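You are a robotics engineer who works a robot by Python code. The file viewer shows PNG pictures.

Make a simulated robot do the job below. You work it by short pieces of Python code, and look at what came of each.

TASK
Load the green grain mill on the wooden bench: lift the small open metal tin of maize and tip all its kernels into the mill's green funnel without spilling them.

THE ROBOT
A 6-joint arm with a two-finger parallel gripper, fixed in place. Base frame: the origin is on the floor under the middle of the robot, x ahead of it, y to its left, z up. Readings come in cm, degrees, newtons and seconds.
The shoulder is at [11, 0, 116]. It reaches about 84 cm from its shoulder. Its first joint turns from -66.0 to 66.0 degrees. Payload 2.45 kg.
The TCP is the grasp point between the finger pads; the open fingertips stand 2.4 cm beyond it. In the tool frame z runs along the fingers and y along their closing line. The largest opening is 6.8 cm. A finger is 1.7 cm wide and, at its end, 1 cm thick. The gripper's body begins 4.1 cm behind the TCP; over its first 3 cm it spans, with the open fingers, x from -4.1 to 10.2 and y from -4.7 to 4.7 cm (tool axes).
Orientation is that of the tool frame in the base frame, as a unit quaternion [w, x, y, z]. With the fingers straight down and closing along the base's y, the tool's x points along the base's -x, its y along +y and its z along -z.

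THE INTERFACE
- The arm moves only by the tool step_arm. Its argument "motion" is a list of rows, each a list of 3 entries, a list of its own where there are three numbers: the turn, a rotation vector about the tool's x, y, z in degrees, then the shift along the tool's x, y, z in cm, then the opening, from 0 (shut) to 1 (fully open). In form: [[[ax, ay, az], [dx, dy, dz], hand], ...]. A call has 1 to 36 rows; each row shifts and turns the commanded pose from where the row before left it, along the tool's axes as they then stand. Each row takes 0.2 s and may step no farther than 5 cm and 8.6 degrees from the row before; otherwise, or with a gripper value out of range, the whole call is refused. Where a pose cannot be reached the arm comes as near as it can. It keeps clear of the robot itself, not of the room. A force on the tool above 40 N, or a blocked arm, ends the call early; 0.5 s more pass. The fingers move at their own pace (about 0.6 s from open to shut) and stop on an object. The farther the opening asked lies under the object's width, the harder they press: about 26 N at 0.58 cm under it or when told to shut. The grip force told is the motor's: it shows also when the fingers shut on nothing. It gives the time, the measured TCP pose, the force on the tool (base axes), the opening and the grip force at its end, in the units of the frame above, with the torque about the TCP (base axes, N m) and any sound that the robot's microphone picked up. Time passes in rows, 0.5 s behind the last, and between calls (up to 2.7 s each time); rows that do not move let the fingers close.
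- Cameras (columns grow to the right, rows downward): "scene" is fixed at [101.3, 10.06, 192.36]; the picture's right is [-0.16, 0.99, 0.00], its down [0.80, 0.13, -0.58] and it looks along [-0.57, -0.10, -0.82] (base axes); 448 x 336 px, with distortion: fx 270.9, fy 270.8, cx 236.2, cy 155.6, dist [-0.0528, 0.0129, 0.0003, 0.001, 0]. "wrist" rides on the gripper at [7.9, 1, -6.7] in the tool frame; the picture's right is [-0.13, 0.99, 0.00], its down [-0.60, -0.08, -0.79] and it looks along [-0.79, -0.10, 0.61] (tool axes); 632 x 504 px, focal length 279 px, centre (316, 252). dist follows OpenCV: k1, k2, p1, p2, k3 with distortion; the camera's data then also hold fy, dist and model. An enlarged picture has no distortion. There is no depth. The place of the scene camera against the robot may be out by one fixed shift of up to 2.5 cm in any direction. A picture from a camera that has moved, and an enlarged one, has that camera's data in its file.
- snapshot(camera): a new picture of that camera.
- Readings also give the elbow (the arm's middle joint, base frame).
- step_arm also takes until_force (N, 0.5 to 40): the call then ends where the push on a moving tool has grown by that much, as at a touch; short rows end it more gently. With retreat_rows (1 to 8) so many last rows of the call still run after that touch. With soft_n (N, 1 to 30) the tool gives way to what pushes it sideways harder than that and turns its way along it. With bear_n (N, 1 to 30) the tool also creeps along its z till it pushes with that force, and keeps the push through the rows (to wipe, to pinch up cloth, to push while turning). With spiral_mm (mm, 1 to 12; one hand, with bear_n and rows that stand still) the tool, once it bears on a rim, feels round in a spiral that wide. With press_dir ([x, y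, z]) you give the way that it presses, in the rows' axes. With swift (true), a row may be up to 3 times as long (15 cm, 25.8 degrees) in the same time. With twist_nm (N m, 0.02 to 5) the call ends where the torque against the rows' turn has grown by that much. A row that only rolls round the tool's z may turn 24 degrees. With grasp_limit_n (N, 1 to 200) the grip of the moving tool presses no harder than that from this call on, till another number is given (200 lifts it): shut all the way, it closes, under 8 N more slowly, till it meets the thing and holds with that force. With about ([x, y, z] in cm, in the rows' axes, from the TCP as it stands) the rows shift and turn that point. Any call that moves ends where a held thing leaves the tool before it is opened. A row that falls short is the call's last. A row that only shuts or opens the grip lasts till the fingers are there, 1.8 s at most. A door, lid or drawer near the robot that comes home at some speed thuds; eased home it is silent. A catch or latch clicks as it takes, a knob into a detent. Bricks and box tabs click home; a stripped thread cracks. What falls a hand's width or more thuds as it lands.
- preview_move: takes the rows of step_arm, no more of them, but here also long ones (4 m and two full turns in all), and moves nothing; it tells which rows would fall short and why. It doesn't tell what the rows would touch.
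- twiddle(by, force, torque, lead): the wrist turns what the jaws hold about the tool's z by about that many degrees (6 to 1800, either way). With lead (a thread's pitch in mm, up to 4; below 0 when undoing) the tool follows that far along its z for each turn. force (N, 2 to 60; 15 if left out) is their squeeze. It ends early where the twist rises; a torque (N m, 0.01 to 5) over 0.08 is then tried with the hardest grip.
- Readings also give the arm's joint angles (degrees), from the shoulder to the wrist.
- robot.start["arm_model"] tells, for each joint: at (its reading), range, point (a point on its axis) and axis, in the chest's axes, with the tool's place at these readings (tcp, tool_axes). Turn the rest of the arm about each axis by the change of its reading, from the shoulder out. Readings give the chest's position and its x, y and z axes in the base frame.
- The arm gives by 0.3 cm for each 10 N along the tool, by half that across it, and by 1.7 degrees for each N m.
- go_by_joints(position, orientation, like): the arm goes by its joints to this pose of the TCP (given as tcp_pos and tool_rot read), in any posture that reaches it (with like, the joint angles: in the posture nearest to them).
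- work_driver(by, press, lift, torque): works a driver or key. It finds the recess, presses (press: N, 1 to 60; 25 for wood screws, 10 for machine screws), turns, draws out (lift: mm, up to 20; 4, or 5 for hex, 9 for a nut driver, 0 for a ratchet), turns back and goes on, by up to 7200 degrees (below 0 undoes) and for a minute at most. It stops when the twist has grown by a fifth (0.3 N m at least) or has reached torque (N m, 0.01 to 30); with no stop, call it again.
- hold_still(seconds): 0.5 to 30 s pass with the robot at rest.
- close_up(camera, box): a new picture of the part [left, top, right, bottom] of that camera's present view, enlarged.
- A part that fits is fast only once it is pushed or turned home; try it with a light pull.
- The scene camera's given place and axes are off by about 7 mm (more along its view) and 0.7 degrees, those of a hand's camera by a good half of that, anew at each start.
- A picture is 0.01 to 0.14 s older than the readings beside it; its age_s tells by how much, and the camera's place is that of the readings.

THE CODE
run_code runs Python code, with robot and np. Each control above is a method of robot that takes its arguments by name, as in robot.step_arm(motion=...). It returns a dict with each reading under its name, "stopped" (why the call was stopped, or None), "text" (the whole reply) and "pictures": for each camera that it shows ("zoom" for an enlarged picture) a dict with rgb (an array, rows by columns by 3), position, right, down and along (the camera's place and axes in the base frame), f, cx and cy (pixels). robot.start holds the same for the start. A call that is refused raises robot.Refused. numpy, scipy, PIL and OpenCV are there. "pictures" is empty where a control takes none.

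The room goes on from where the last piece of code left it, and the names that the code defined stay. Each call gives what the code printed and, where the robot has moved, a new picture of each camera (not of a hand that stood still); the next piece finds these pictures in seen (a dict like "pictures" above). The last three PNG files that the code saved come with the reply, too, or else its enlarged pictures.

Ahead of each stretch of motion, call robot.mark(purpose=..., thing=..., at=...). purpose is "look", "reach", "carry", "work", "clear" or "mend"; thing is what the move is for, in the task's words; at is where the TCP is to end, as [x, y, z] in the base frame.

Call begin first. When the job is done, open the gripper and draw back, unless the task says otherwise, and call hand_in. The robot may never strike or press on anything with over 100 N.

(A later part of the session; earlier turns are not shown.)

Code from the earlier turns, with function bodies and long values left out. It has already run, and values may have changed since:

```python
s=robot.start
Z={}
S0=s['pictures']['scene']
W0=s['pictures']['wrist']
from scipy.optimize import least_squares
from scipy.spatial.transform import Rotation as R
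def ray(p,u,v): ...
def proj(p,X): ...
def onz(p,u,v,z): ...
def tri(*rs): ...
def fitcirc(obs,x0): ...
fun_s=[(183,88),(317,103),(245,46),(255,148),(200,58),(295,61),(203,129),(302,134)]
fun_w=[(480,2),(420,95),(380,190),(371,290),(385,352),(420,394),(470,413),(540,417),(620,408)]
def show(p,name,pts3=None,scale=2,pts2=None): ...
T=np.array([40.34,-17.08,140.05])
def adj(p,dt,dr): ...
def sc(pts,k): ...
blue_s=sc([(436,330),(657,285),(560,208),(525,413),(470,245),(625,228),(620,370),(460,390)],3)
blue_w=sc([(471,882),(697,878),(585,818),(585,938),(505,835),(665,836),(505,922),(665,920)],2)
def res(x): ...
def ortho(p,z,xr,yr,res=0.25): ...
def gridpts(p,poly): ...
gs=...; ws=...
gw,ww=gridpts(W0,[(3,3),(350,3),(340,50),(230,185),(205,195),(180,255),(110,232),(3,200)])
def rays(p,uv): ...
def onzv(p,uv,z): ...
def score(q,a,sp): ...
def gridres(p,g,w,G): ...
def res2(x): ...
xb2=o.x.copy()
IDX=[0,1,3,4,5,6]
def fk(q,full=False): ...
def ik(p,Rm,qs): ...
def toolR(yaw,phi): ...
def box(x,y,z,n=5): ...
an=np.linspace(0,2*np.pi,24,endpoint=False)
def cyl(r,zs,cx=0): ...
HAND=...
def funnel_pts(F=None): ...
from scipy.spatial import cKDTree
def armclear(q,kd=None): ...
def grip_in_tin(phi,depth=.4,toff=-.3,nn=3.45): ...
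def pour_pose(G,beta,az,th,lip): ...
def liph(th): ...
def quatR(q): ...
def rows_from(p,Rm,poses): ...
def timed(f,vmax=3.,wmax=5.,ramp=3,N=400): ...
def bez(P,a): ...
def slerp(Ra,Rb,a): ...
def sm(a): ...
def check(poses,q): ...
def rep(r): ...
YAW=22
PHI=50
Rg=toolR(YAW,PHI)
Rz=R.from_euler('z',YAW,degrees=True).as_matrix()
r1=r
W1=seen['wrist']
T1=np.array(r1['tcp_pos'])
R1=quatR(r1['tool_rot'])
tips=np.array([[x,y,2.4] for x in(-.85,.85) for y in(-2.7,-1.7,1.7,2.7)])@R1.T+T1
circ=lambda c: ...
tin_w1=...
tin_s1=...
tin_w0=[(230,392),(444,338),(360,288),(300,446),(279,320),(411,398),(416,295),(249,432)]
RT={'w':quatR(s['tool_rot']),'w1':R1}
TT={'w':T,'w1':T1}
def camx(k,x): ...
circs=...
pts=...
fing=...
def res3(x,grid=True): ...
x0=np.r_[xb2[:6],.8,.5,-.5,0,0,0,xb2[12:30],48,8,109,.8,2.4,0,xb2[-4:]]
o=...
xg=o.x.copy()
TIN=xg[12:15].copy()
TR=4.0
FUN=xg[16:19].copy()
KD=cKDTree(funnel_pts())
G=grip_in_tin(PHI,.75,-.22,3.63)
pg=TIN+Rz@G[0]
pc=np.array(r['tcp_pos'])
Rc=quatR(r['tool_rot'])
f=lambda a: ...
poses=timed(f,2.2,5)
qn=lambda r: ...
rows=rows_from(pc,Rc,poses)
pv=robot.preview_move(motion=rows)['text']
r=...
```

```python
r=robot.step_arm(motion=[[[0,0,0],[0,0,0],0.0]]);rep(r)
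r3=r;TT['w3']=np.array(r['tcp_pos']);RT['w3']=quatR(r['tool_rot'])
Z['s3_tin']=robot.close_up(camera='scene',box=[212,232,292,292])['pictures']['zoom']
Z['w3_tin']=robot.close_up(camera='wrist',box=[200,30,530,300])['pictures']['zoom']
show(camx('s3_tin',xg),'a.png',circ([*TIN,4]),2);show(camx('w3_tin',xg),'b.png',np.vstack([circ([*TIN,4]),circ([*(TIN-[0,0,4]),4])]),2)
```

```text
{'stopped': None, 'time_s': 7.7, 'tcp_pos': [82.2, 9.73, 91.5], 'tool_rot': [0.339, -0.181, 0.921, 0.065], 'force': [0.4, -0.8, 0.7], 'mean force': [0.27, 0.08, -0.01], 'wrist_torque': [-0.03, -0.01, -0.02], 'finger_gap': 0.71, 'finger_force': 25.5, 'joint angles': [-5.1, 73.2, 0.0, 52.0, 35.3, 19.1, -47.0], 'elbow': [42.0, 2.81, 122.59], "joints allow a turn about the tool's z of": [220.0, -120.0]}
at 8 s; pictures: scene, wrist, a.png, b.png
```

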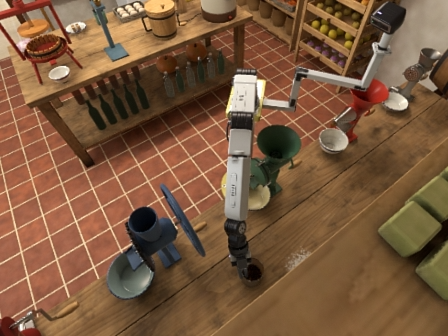

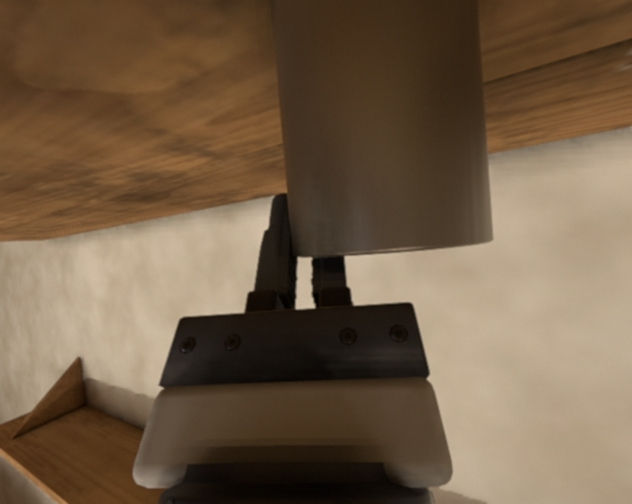

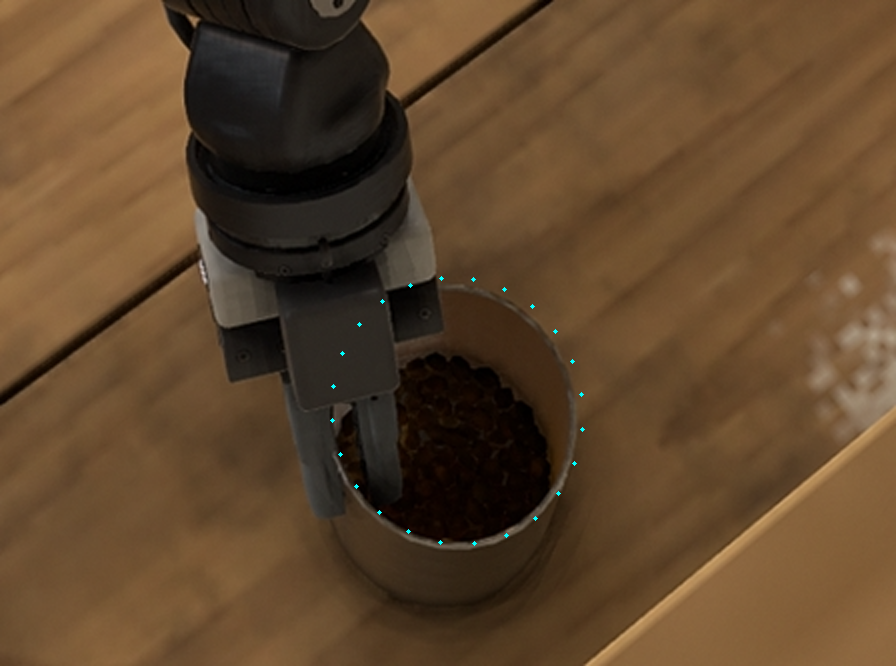

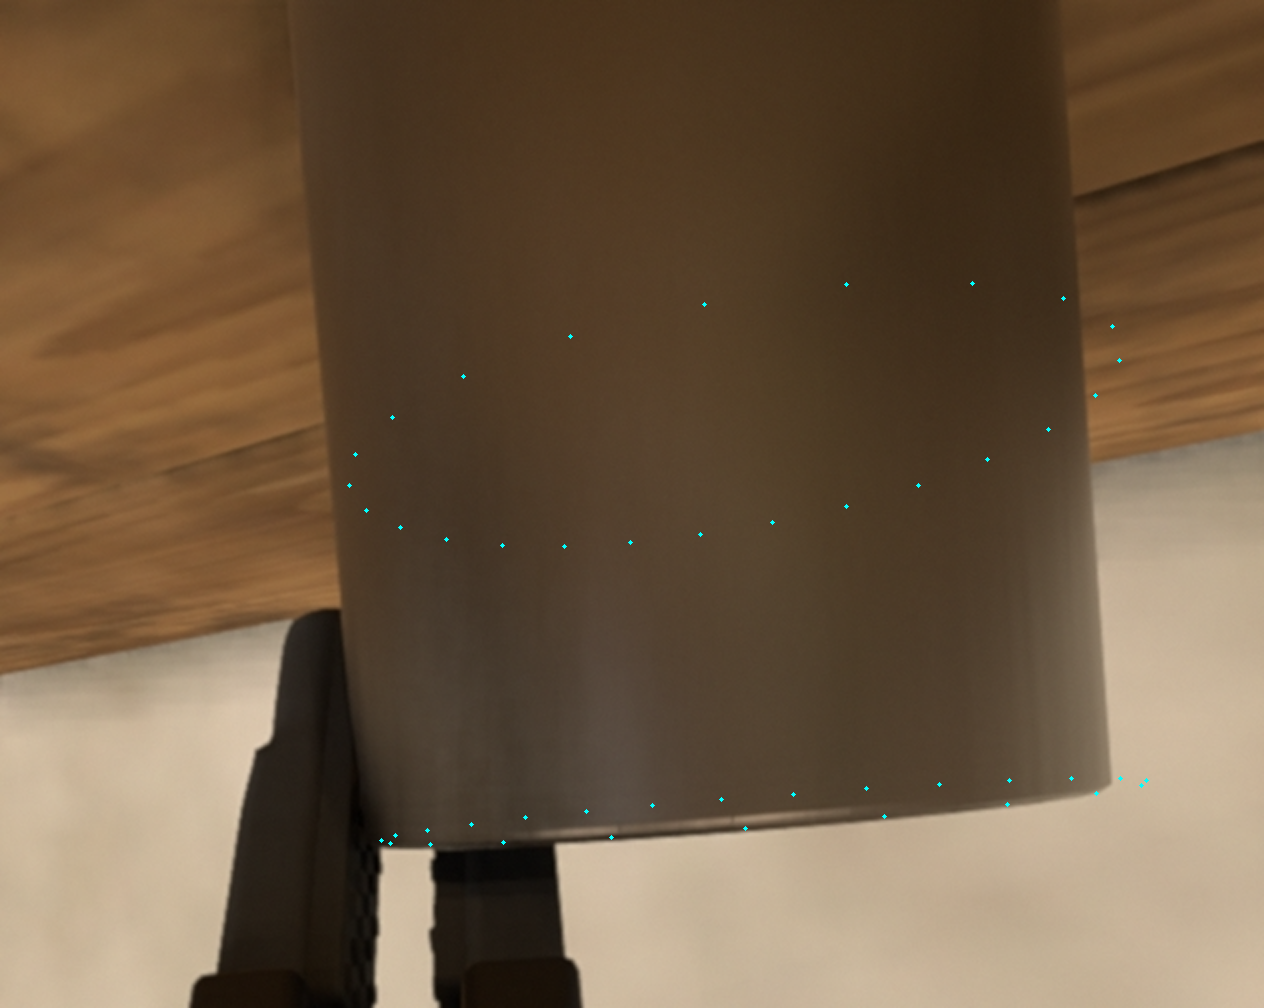

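```python
TIN3=TIN+[.18,-.16,0];p3=np.array(r3['tcp_pos']);R3=quatR(r3['tool_rot'])
G=(Rz.T@(p3-TIN3),Rz.T@R3);print(G)
BETA=38;AZ=122
dv=lambda az:np.array([np.cos(np.radians(az)),np.sin(np.radians(az)),0])
TINP=np.vstack([cyl(4,np.linspace(-10,0,11)),cyl(2,[-10])])
from scipy.interpolate import PchipInterpolator
hh=PchipInterpolator([55,70,90,105,115,125,135,145],[7.0,4.2,2.0,1.4,1.6,2.3,3.6,5.3])
bk=PchipInterpolator([55,90,115,145],[3.4,3.0,2.7,1.8])
lipp=lambda th:FUN-float(bk(th))*dv(AZ)+[0,0,float(hh(th))]
L0=TIN3+TR*dv(YAW+BETA);TH0=55
def carry(a):
    L=bez([L0,L0+[-1,0,17],[66,10,131],lipp(TH0)+[7,-2,6],lipp(TH0)],a)
    az=YAW+BETA+(AZ-YAW-BETA)*sm((a-.15)/.85);th=TH0*np.clip((a-.5)/.5,0,1)**1.6
    return pour_pose(G,BETA,az,th,L)
pour=lambda th:pour_pose(G,BETA,AZ,th,lipp(th))
def check2(PP,q):
    for p,Rm,c,Rt in PP:
        q,e=ik(p,Rm,q);print(p.round(1),'tilt %.0f'%np.degrees(np.arccos(np.clip(Rt[2,2],-1,1))),q.round(0),'e%.2f arm %.1f hand %.1f tin %.1f'%(e,armclear(q),KD.query(HAND@Rm.T+p)[0].min(),KD.query(TINP@Rt.T+c)[0].min()))
    return q
PC=timed(carry,2.8,5);print(len(PC));q=check2(PC,qn(r));print()
PP=[pour(t) for t in range(60,146,5)];q=check2(PP,q)
print(robot.preview_move(motion=rows_from(p3,R3,[(a[0],a[1],0) for a in PC+PP[1::2]]))['text'])
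Sg=adj(S0,xg[:3],xg[3:6])
for zz in(98,102):print('stand',onz(Sg,880/3,315/3,zz),onz(Sg,790/3,308/3,zz))
```

```text
(array([-0.37, -3.49, -0.59]), array([[-0.76, -0.  ,  0.65],
       [-0.  ,  1.  , -0.  ],
       [-0.65, -0.  , -0.76]]))
34
[82.2  9.7 92. ] tilt 0 [ -5.  72.  53.  35.  19. -47.] e0.00 arm 4.1 hand 15.6 tin 26.2
[82.   9.7 93.3] tilt 0 [ -5.  70.  54.  34.  20. -46.] e0.00 arm 4.8 hand 15.6 tin 25.7
[81.7  9.6 95.6] tilt 0 [ -5.  67.  57.  33.  20. -45.] e0.00 arm 6.2 hand 15.7 tin 24.8
[81.   9.4 98.2] tilt 0 [ -5.  62.  61.  32.  21. -44.] e0.00 arm 7.8 hand 15.0 tin 23.8
[ 80.2   9.2 100.8] tilt 0 [ -5.  58.  65.  32.  21. -44.] e0.00 arm 9.0 hand 14.1 tin 22.7
[ 79.2   8.9 103.3] tilt 0 [ -4.  53.  68.  31.  22. -43.] e0.00 arm 10.3 hand 13.3 tin 21.7
[ 78.1   8.5 105.8] tilt 0 [ -4.  49.  72.  31.  23. -44.] e0.00 arm 11.6 hand 12.8 tin 20.6
[ 77.    8.1 108.1] tilt 0 [ -4.  45.  75.  32.  25. -46.] e0.00 arm 12.8 hand 12.5 tin 19.5
[ 75.8   7.8 110.4] tilt 0 [ -3.  41.  77.  33.  27. -48.] e0.00 arm 14.1 hand 12.5 tin 18.2
[ 74.6   7.4 112.5] tilt 0 [ -2.  38.  79.  34.  30. -51.] e0.00 arm 15.4 hand 12.8 tin 17.0
[ 73.4   7.  114.4] tilt 0 [ -1.  35.  81.  36.  33. -54.] e0.00 arm 16.6 hand 13.1 tin 15.8
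[ 72.1   6.7 116.2] tilt 0 [ -0.  32.  83.  37.  36. -58.] e0.00 arm 17.8 hand 13.1 tin 14.7
[ 70.8   6.4 117.8] tilt 0 [  0.  29.  84.  38.  39. -61.] e0.00 arm 18.9 hand 13.3 tin 13.7
[ 69.5   6.2 119.3] tilt 0 [  1.  27.  85.  39.  43. -65.] e0.00 arm 19.8 hand 13.3 tin 12.8
[ 68.2   6.  120.7] tilt 0 [  2.  25.  86.  40.  46. -68.] e0.00 arm 20.3 hand 13.2 tin 12.0
[ 66.9   5.9 121.9] tilt 0 [  3.  23.  87.  40.  50. -71.] e0.00 arm 20.6 hand 13.3 tin 11.2
[ 65.5   5.8 122.9] tilt 1 [  3.  21.  87.  39.  53. -73.] e0.00 arm 20.9 hand 13.5 tin 10.7
[ 64.3   5.8 123.9] tilt 3 [  3.  19.  88.  37.  56. -75.] e0.00 arm 21.2 hand 13.9 tin 9.7
[ 63.    5.9 124.8] tilt 5 [  3.  17.  88.  36.  58. -77.] e0.00 arm 21.4 hand 14.4 tin 8.8
[ 61.8   6.  125.5] tilt 8 [  3.  15.  89.  33.  60. -78.] e0.00 arm 21.6 hand 14.8 tin 7.9
[ 60.6   6.2 126.1] tilt 10 [  2.  13.  90.  31.  61. -80.] e0.00 arm 21.8 hand 14.5 tin 7.2
[ 59.4   6.4 126.7] tilt 13 [  1.  11.  91.  28.  62. -81.] e0.00 arm 22.0 hand 13.9 tin 6.5
[ 58.2   6.7 127.1] tilt 17 [  0.   9.  93.  25.  62. -83.] e0.00 arm 22.1 hand 13.3 tin 6.0
[ 57.    7.1 127.4] tilt 20 [ -1.   7.  94.  22.  62. -83.] e0.00 arm 22.3 hand 12.8 tin 5.6
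[ 55.9   7.5 127.6] tilt 24 [ -3.   4.  96.  19.  61. -84.] e0.00 arm 22.4 hand 12.3 tin 5.2
[ 54.7   7.9 127.8] tilt 27 [ -5.   2.  99.  16.  60. -84.] e0.00 arm 22.5 hand 11.7 tin 4.9
[ 53.6   8.4 127.8] tilt 31 [ -7.  -0. 101.  12.  58. -83.] e0.00 arm 22.6 hand 11.2 tin 4.6
[ 52.5   8.9 127.8] tilt 35 [ -9.  -3. 103.   7.  57. -82.] e0.00 arm 22.6 hand 10.7 tin 4.3
[ 51.4   9.4 127.7] tilt 40 [-12.  -5. 106.   2.  55. -79.] e0.00 arm 22.6 hand 10.2 tin 4.0
[ 50.4   9.9 127.6] tilt 44 [-15.  -7. 109.  -3.  53. -76.] e0.00 arm 22.6 hand 9.8 tin 3.7
[ 49.4  10.4 127.4] tilt 48 [-19.  -9. 111. -10.  52. -71.] e0.00 arm 22.6 hand 9.4 tin 3.5
[ 48.5  10.8 127.2] tilt 52 [-22. -11. 114. -16.  51. -67.] e0.00 arm 22.6 hand 9.1 tin 3.3
[ 48.1  11.1 127.1] tilt 54 [-23. -11. 115. -19.  51. -64.] e0.00 arm 22.6 hand 8.9 tin 3.2
[ 47.9  11.2 127. ] tilt 55 [-24. -12. 115. -21.  51. -63.] e0.00 arm 22.6 hand 8.9 tin 3.2

[ 47.7  11.6 126.3] tilt 60 [-27. -11. 117. -29.  50. -56.] e0.00 arm 21.7 hand 8.2 tin 2.9
[ 47.4  12.1 125.7] tilt 65 [-31. -11. 119. -37.  51. -49.] e0.00 arm 20.4 hand 7.5 tin 2.6
[ 47.1  12.5 125.1] tilt 70 [-34. -10. 121. -45.  52. -42.] e0.00 arm 18.9 hand 7.0 tin 2.4
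[ 46.8  13.  124.7] tilt 75 [-37. -10. 122. -52.  54. -36.] e0.00 arm 17.5 hand 6.7 tin 2.3
[ 46.5  13.5 124.2] tilt 80 [-40.  -8. 124. -58.  57. -31.] e0.00 arm 16.1 hand 6.4 tin 2.1
[ 46.1  14.1 123.8] tilt 85 [-43.  -7. 125. -64.  60. -26.] e0.00 arm 14.7 hand 6.2 tin 2.0
[ 45.8  14.6 123.5] tilt 90 [-46.  -5. 126. -68.  64. -23.] e0.00 arm 13.4 hand 6.1 tin 2.0
[ 45.5  15.1 123.3] tilt 95 [-48.  -3. 126. -72.  68. -20.] e0.00 arm 12.2 hand 6.1 tin 2.2
[ 45.2  15.6 123. ] tilt 100 [-50.  -1. 127. -76.  72. -17.] e0.00 arm 11.1 hand 6.2 tin 2.4
[ 44.8  16.1 122.9] tilt 105 [-52.   1. 127. -79.  76. -15.] e0.00 arm 10.2 hand 5.4 tin 2.7
[ 44.5  16.7 122.8] tilt 110 [-54.   4. 128. -82.  80. -13.] e0.00 arm 9.4 hand 4.6 tin 3.2
[ 44.2  17.2 122.8] tilt 115 [-55.   6. 128. -85.  84. -12.] e0.00 arm 8.8 hand 3.9 tin 3.7
[ 43.9  17.7 122.8] tilt 120 [-56.   8. 128. -87.  88. -12.] e0.00 arm 8.3 hand 3.4 tin 4.3
[ 43.5  18.2 123. ] tilt 125 [-58.  10. 128. -89.  92. -11.] e0.00 arm 7.9 hand 2.9 tin 5.0
[ 43.2  18.8 123.3] tilt 130 [-58.  12. 128. -92.  96. -12.] e0.00 arm 7.7 hand 2.7 tin 5.8
[ 42.9  19.3 123.7] tilt 135 [-59.  14. 128. -94. 100. -12.] e0.00 arm 7.5 hand 2.5 tin 6.6
[ 42.6  19.8 124.1] tilt 140 [-59.  16. 128. -97. 104. -14.] e0.00 arm 7.3 hand 2.4 tin 7.1
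[ 42.3  20.3 124.6] tilt 145 [-60.  17. 128. -99. 107. -15.] e0.00 arm 7.2 hand 2.5 tin 7.8
Traceback (most recent call last):
  File "code18", line 22, in <module>
    print(robot.preview_move(motion=rows_from(p3,R3,[(a[0],a[1],0) for a in PC+PP[1::2]]))['text'])
          ~~~~~~~~~~~~~~~~~~^^^^^^^^^^^^^^^^^^^^^^^^^^^^^^^^^^^^^^^^^^^^^^^^^^^^^^^^^^^^^^
Refused: the rows must be a list of 1 to 36 entries
at 8 s; pictures: none, as the robot has not moved
```

```python
print(robot.preview_move(motion=rows_from(p3,R3,[(a[0],a[1],0) for a in PC[1::2]+PP]))['text'])
Sg=adj(S0,xg[:3],xg[3:6])
for zz in(98,102):print('stand',onz(Sg,880/3,315/3,zz),onz(Sg,790/3,308/3,zz))
for zz in(115,120,125,130):print('stand top',onz(Sg,900/3,215/3,zz),onz(Sg,1095/3,255/3,zz))
for a in PP[6::3]:
    q,e=ik(a[0],a[1],q);js=fk(q,True)[2];print('elbow',js[2][0],'wrist',js[4][0],'cam',a[0]+a[1]@[9,1,-7])
Z['s_fun']=robot.close_up(camera='scene',box=[240,115,320,175])['pictures']['zoom']
show(camx('s_fun',xg),'a.png',circ([*FUN,7.88]),2)
```

```text
every row is in reach
stand [ 4.51 22.85 98.  ] [ 5.34  8.32 98.  ]
stand [  8.74  22.35 102.  ] [  9.54   8.43 102.  ]
stand top [  1.    22.79 115.  ] [  5.06  50.58 115.  ]
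stand top [  7.7   22.02 120.  ] [ 11.49  47.98 120.  ]
stand top [ 14.4   21.25 125.  ] [ 17.93  45.39 125.  ]
stand top [ 21.1   20.48 130.  ] [ 24.36  42.79 130.  ]
elbow [ 11.05   0.12 147.65] wrist [ 32.68  22.27 132.56] cam [ 39.49  10.03 131.91]
elbow [ 13.21   2.93 147.43] wrist [ 30.71  25.43 128.1 ] cam [ 37.35  13.46 131.09]
elbow [ 15.05   6.21 146.77] wrist [ 29.29  27.7  123.92] cam [ 35.27  16.78 130.35]
elbow [ 16.4    9.06 145.84] wrist [ 28.45  29.05 120.51] cam [ 33.33  19.9  129.94]
at 8 s; pictures: scene, wrist, a.png
```

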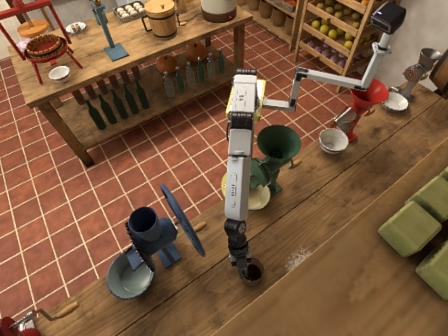

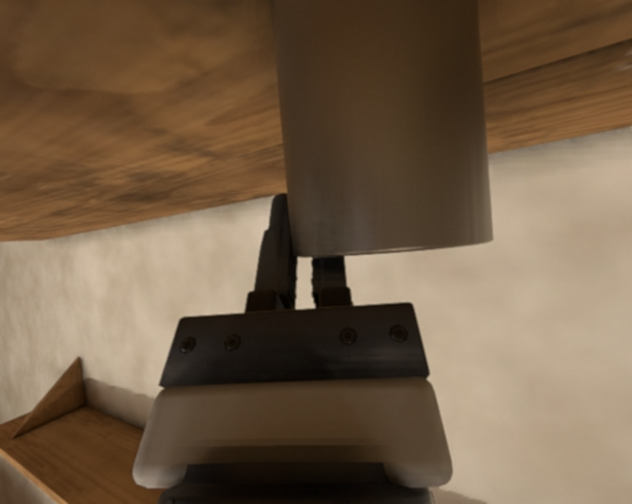

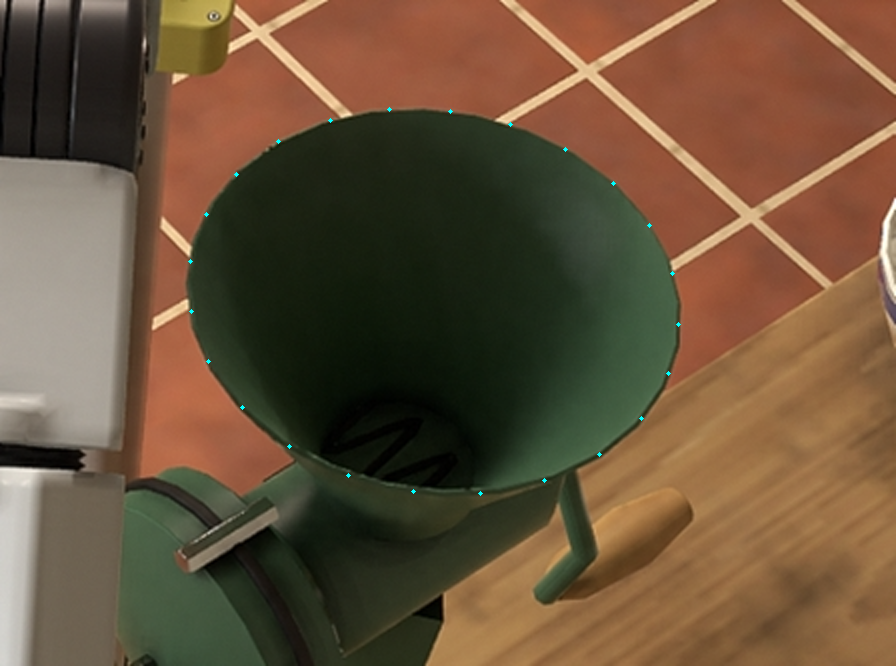

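```python
def go(PP_,hand=0.,**kw):
    global r
    pc=np.array(r['tcp_pos']);Rc=quatR(r['tool_rot'])
    rows=rows_from(*CMD,[(a[0],a[1],hand) for a in PP_])
    r=robot.step_arm(motion=rows,**kw);rep(r)
    CMD[:]=[PP_[-1][0],PP_[-1][1]]
    print('aim',CMD[0],'off',np.array(r['tcp_pos'])-CMD[0],R.from_matrix(CMD[1].T@quatR(r['tool_rot'])).as_rotvec(degrees=True))
CMD=[p3,R3]
A1=.17
robot.mark(purpose='carry',thing='small open metal tin of maize',at=carry(1)[0].round(1).tolist())
go(timed(lambda a:carry(a*A1),2.4,5))
def tinview(tag,box=[200,30,530,300]):
    p=np.array(r['tcp_pos']);Rm=quatR(r['tool_rot']);TT[tag]=p;RT[tag]=Rm
    Rt=Rm@G[1].T;c=p-Rt@G[0]
    Z[tag+'_t']=robot.close_up(camera='wrist',box=box)['pictures']['zoom']
    return c,Rt
c,Rt=tinview('w4');show(camx('w4_t',xg),'b.png',cyl(4,[0,-4])@Rt.T+c,2)
```

```text
{'stopped': None, 'time_s': 9.9, 'tcp_pos': [79.07, 8.88, 103.27], 'tool_rot': [0.339, -0.181, 0.921, 0.065], 'force': [-0.1, 0.0, -1.1], 'wrist_torque': [-0.05, -0.02, -0.01], 'finger_gap': 0.74, 'finger_force': 25.4, 'joint angles': [-4.6, 53.5, 0.0, 68.6, 31.4, 21.9, -43.1], 'elbow': [38.21, 2.47, 132.64], "joints allow a turn about the tool's z of": [210.0, -130.0]}
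aim [ 79.2    8.86 103.37] off [-0.13  0.02 -0.1 ] [0.07 0.   0.08]
at 10 s; pictures: scene, wrist, b.png
```

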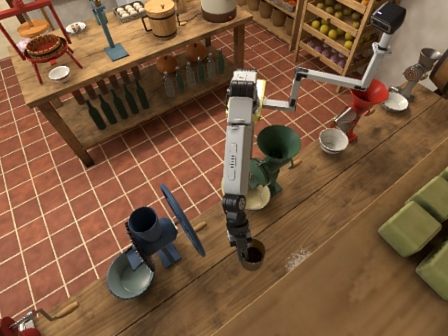

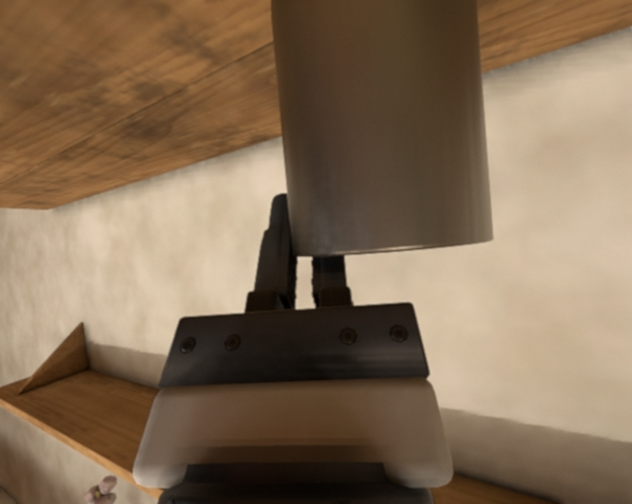

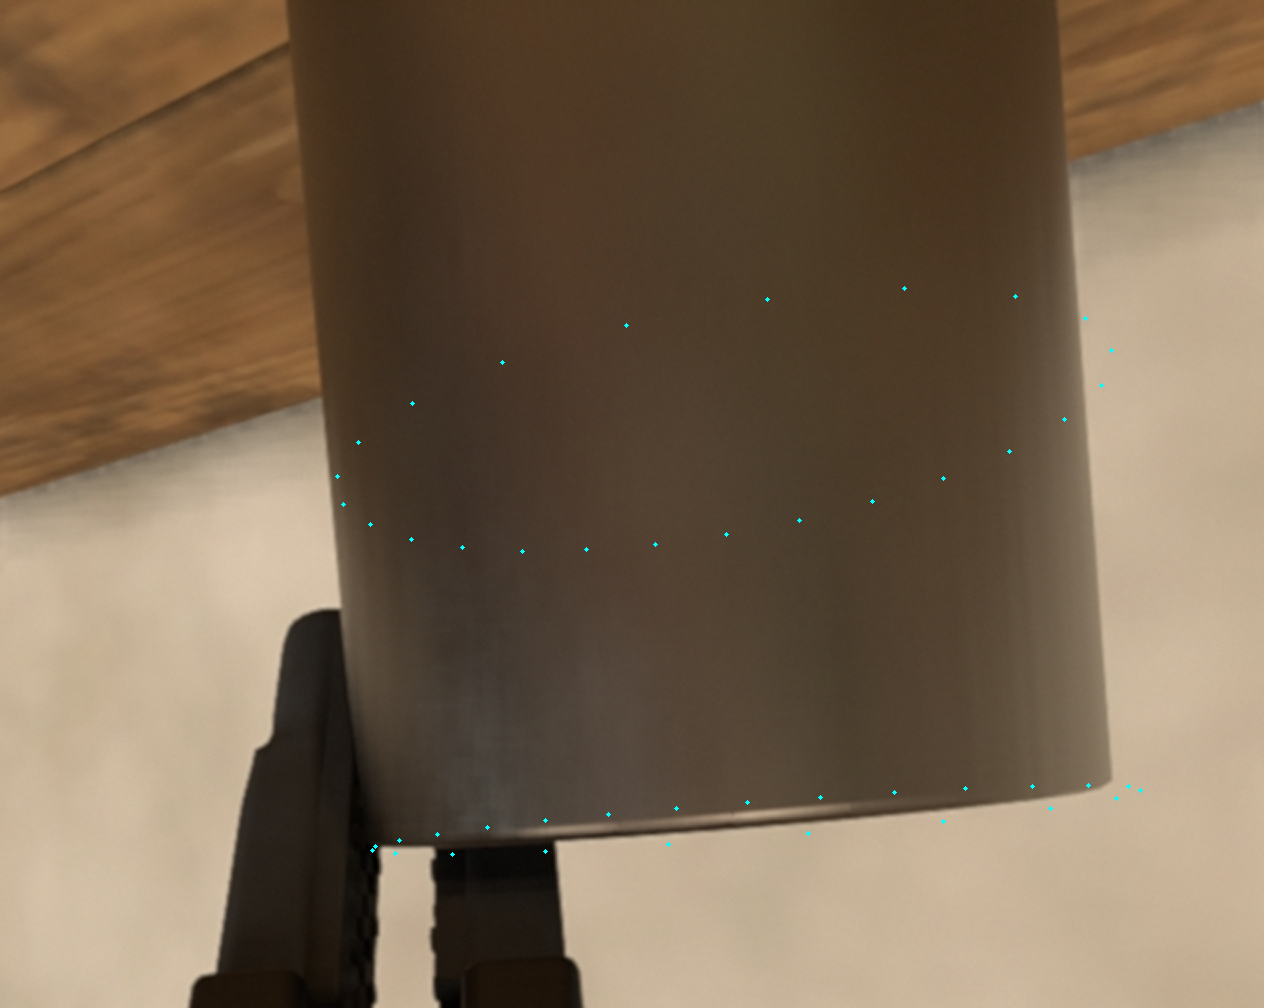

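```python
go(timed(lambda a:carry(A1+a*(1-A1)),3.0,5.5))
c,Rt=tinview('w5',[0,0,632,504])
F=circ([*FUN,7.88])
show(camx('w5_t',xg),'b.png',np.vstack([cyl(4,[0,-10])@Rt.T+c,F]),2)
Z['s5']=robot.close_up(camera='scene',box=[225,95,325,185])['pictures']['zoom']
show(camx('s5',xg),'a.png',np.vstack([cyl(4,[0,-10])@Rt.T+c,F]),3)
```

```text
{'stopped': None, 'time_s': 15.7, 'tcp_pos': [48.05, 11.21, 127.08], 'tool_rot': [-0.154, 0.715, -0.645, 0.223], 'force': [-0.7, 0.4, -0.7], 'wrist_torque': [0.06, -0.03, 0.0], 'finger_gap': 0.7, 'finger_force': 26.1, 'joint angles': [-24.0, -11.5, 0.0, 115.3, -20.6, 50.6, -62.3], 'elbow': [7.75, -1.44, 147.56], "joints allow a turn about the tool's z of": [230.0, -110.0]}
aim [ 47.93  11.2  127.02] off [0.12 0.01 0.06] [ 0.22 -0.09  0.09]
at 16 s; pictures: scene, wrist, b.png, a.png
```

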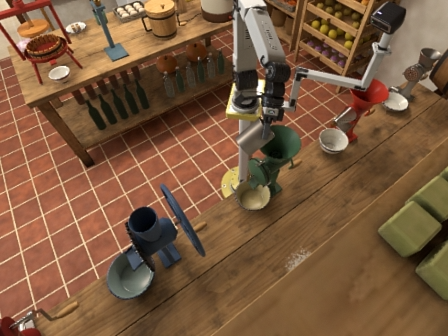

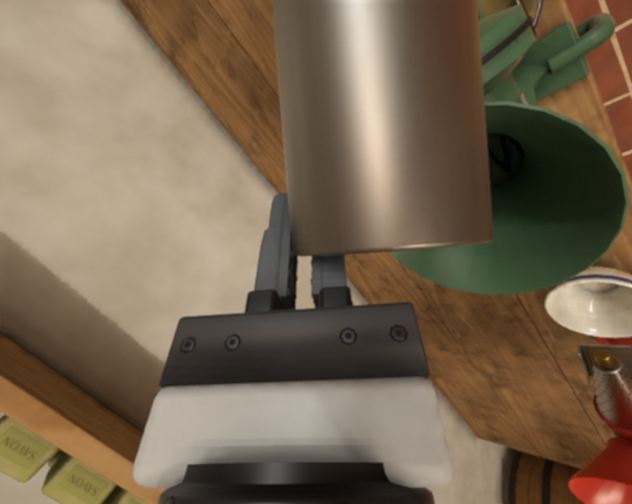

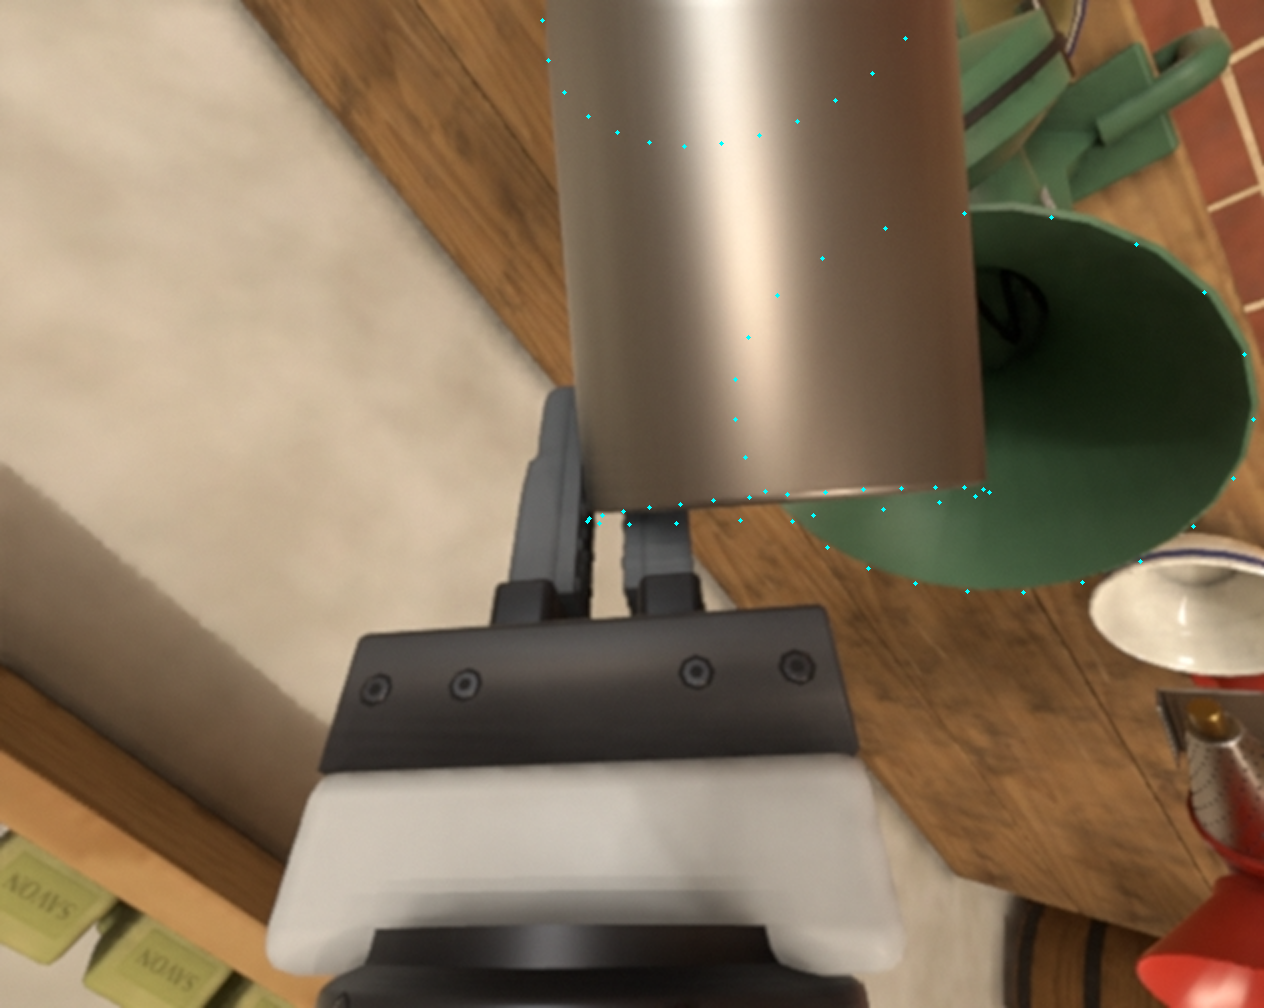

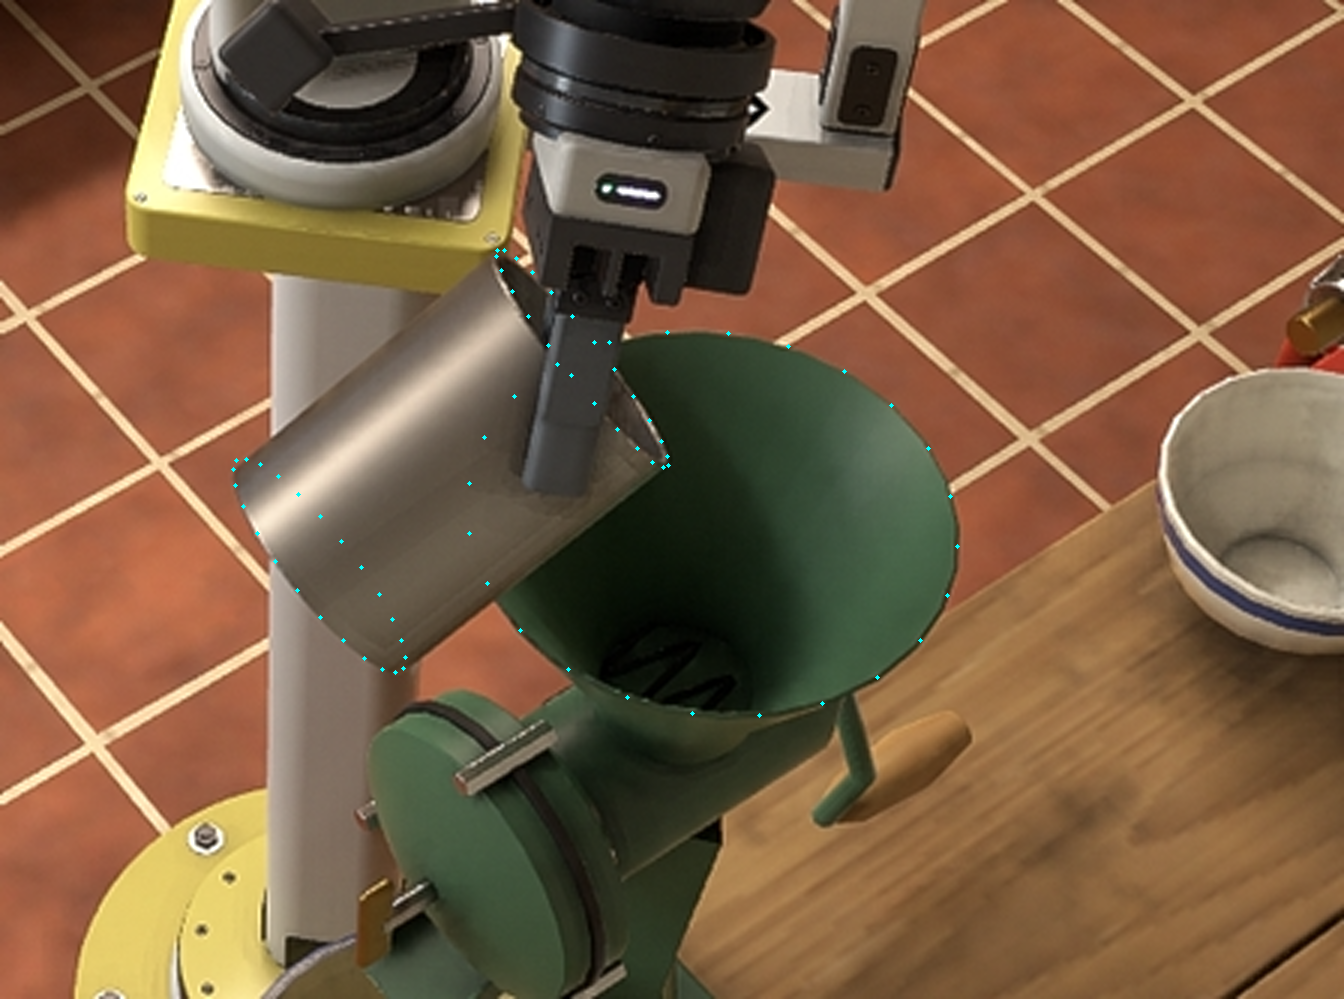

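```python
st=np.r_[1.5,3.5,5,5,5,4.5,4,3,2.5,np.full(22,1.55),1.2,.7]
ths=55+np.cumsum(st);print(len(ths),ths[-1])
robot.mark(purpose='work',thing="tip the maize kernels into the mill's green funnel",at=pour(145)[0].round(1).tolist())
go([pour(t) for t in ths]);TH1=ths[-1]
c,Rt=tinview('w6',[300,100,632,400])
show(camx('w6_t',xg),'b.png',None,2)
Z['s6']=robot.close_up(camera='scene',box=[225,95,325,215])['pictures']['zoom']
show(camx('s6',xg),'a.png',None,3)
```

```text
33 124.99999999999994
{'stopped': None, 'time_s': 23.1, 'tcp_pos': [43.46, 18.23, 123.02], 'tool_rot': [0.027, 0.592, -0.374, 0.713], 'force': [-0.1, -0.7, -0.5], 'wrist_torque': [0.05, -0.01, -0.02], 'finger_gap': 0.68, 'finger_force': 26.0, 'joint angles': [-57.5, 10.7, 0.0, 127.9, -89.2, 92.2, -11.3], 'elbow': [15.64, 6.91, 146.66], "joints allow a turn about the tool's z of": [180.0, -160.0]}
aim [ 43.53  18.24 123.  ] off [-0.07 -0.01  0.02] [ 0.02 -0.02  0.07]
at 23 s; pictures: scene, wrist, b.png, a.png
```

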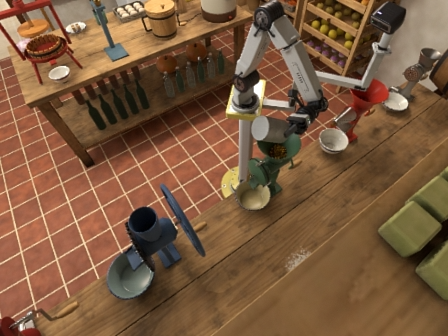

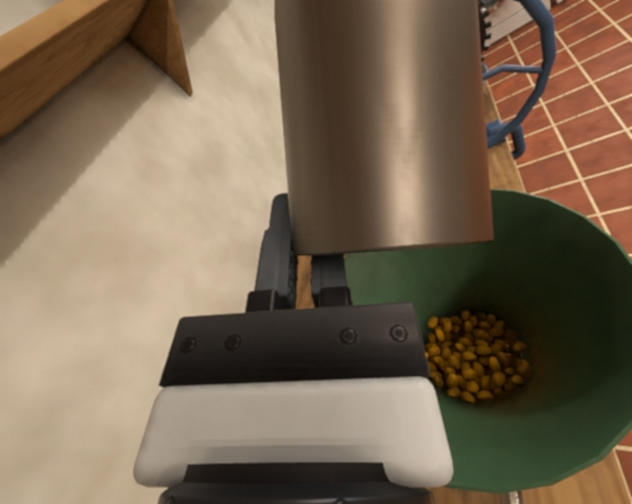

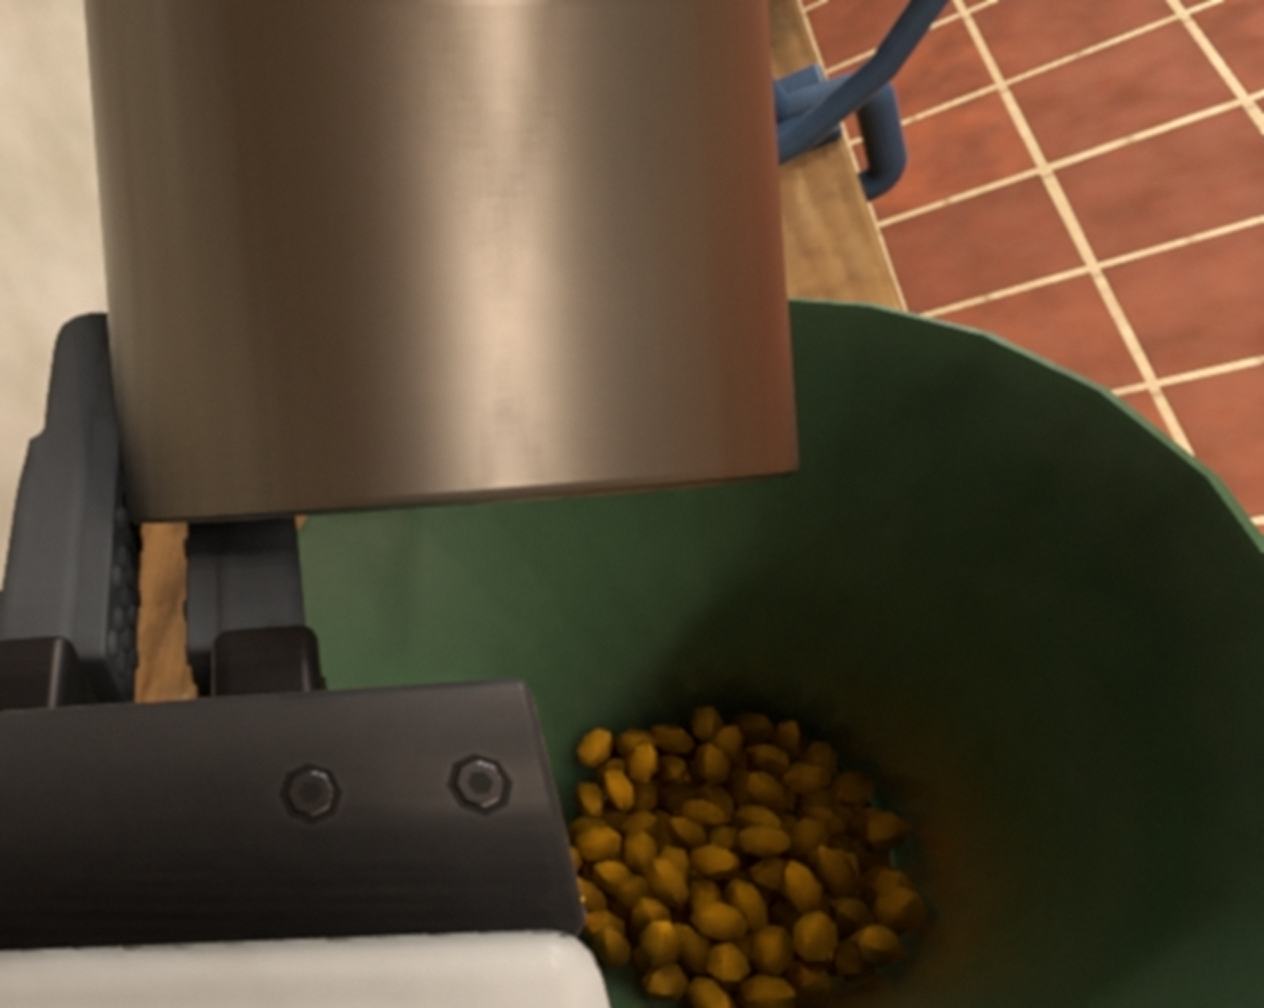

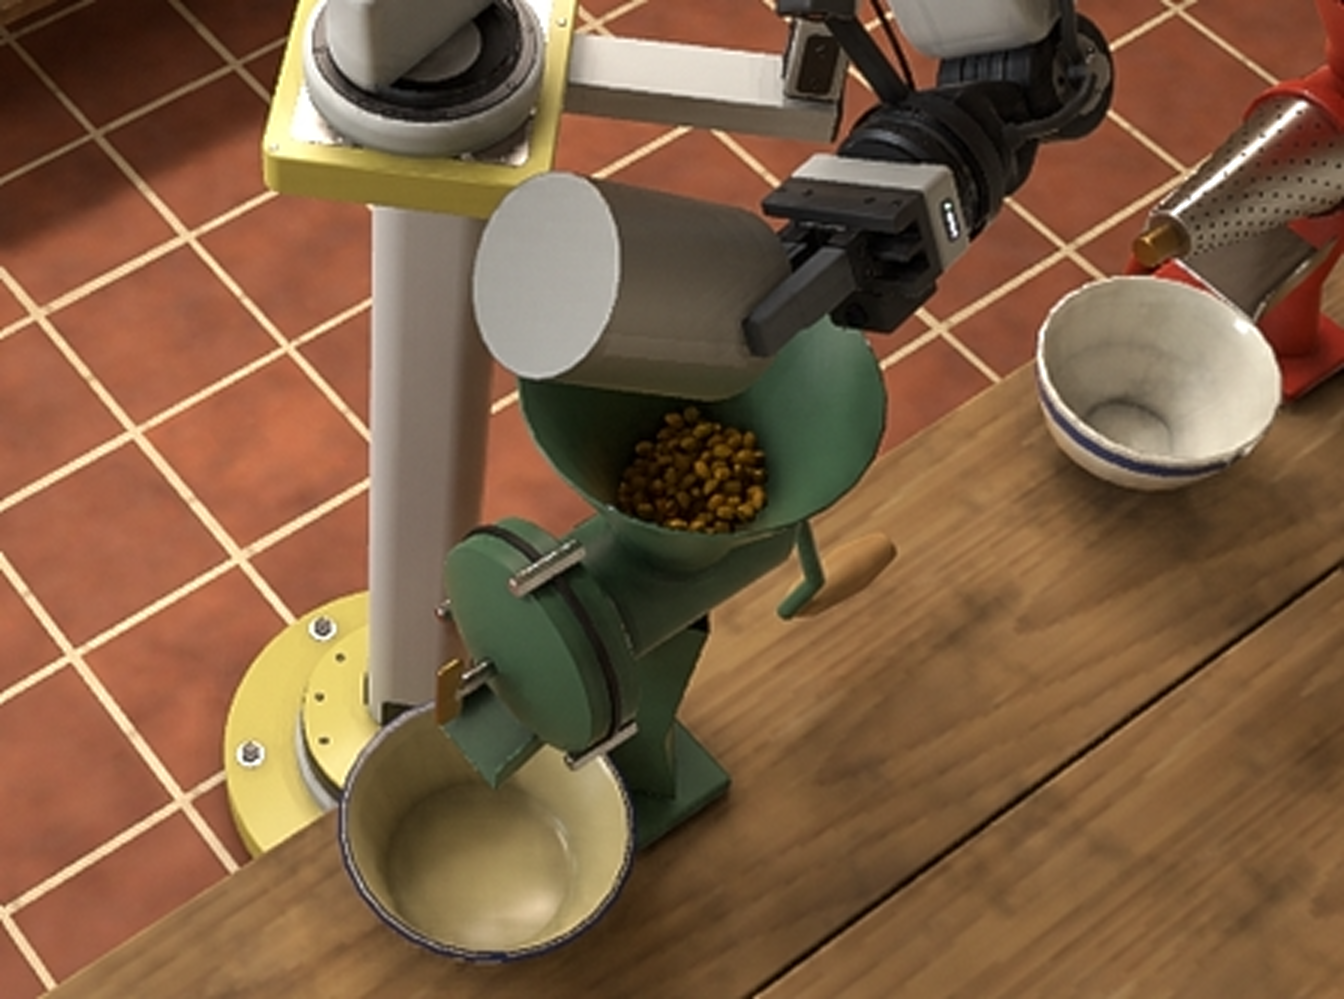

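```python
ths=TH1+np.cumsum([1.5,3,4,4,3.5,2,1]);TH2=ths[-1]
go([pour(t) for t in ths])
c,Rt=tinview('w7',[380,220,632,450])
show(camx('w7_t',xg),'b.png',None,2)
Z['s7']=robot.close_up(camera='scene',box=[225,95,325,215])['pictures']['zoom']
show(camx('s7',xg),'a.png',None,3)
```

```text
{'stopped': None, 'time_s': 25.0, 'tcp_pos': [42.44, 20.06, 124.4], 'tool_rot': [0.077, 0.519, -0.271, 0.807], 'force': [0.6, 0.0, -0.7], 'wrist_torque': [0.01, -0.04, -0.02], 'finger_gap': 0.68, 'finger_force': 25.7, 'joint angles': [-59.4, 17.1, 0.0, 127.9, -98.8, 106.3, -14.5], 'elbow': [17.38, 10.35, 145.33], "joints allow a turn about the tool's z of": [180.0, -150.0]}
aim [ 42.31  20.19 124.46] off [ 0.13 -0.13 -0.06] [ 0.04 -0.14 -0.02]
at 25 s; pictures: scene, wrist, b.png, a.png
```

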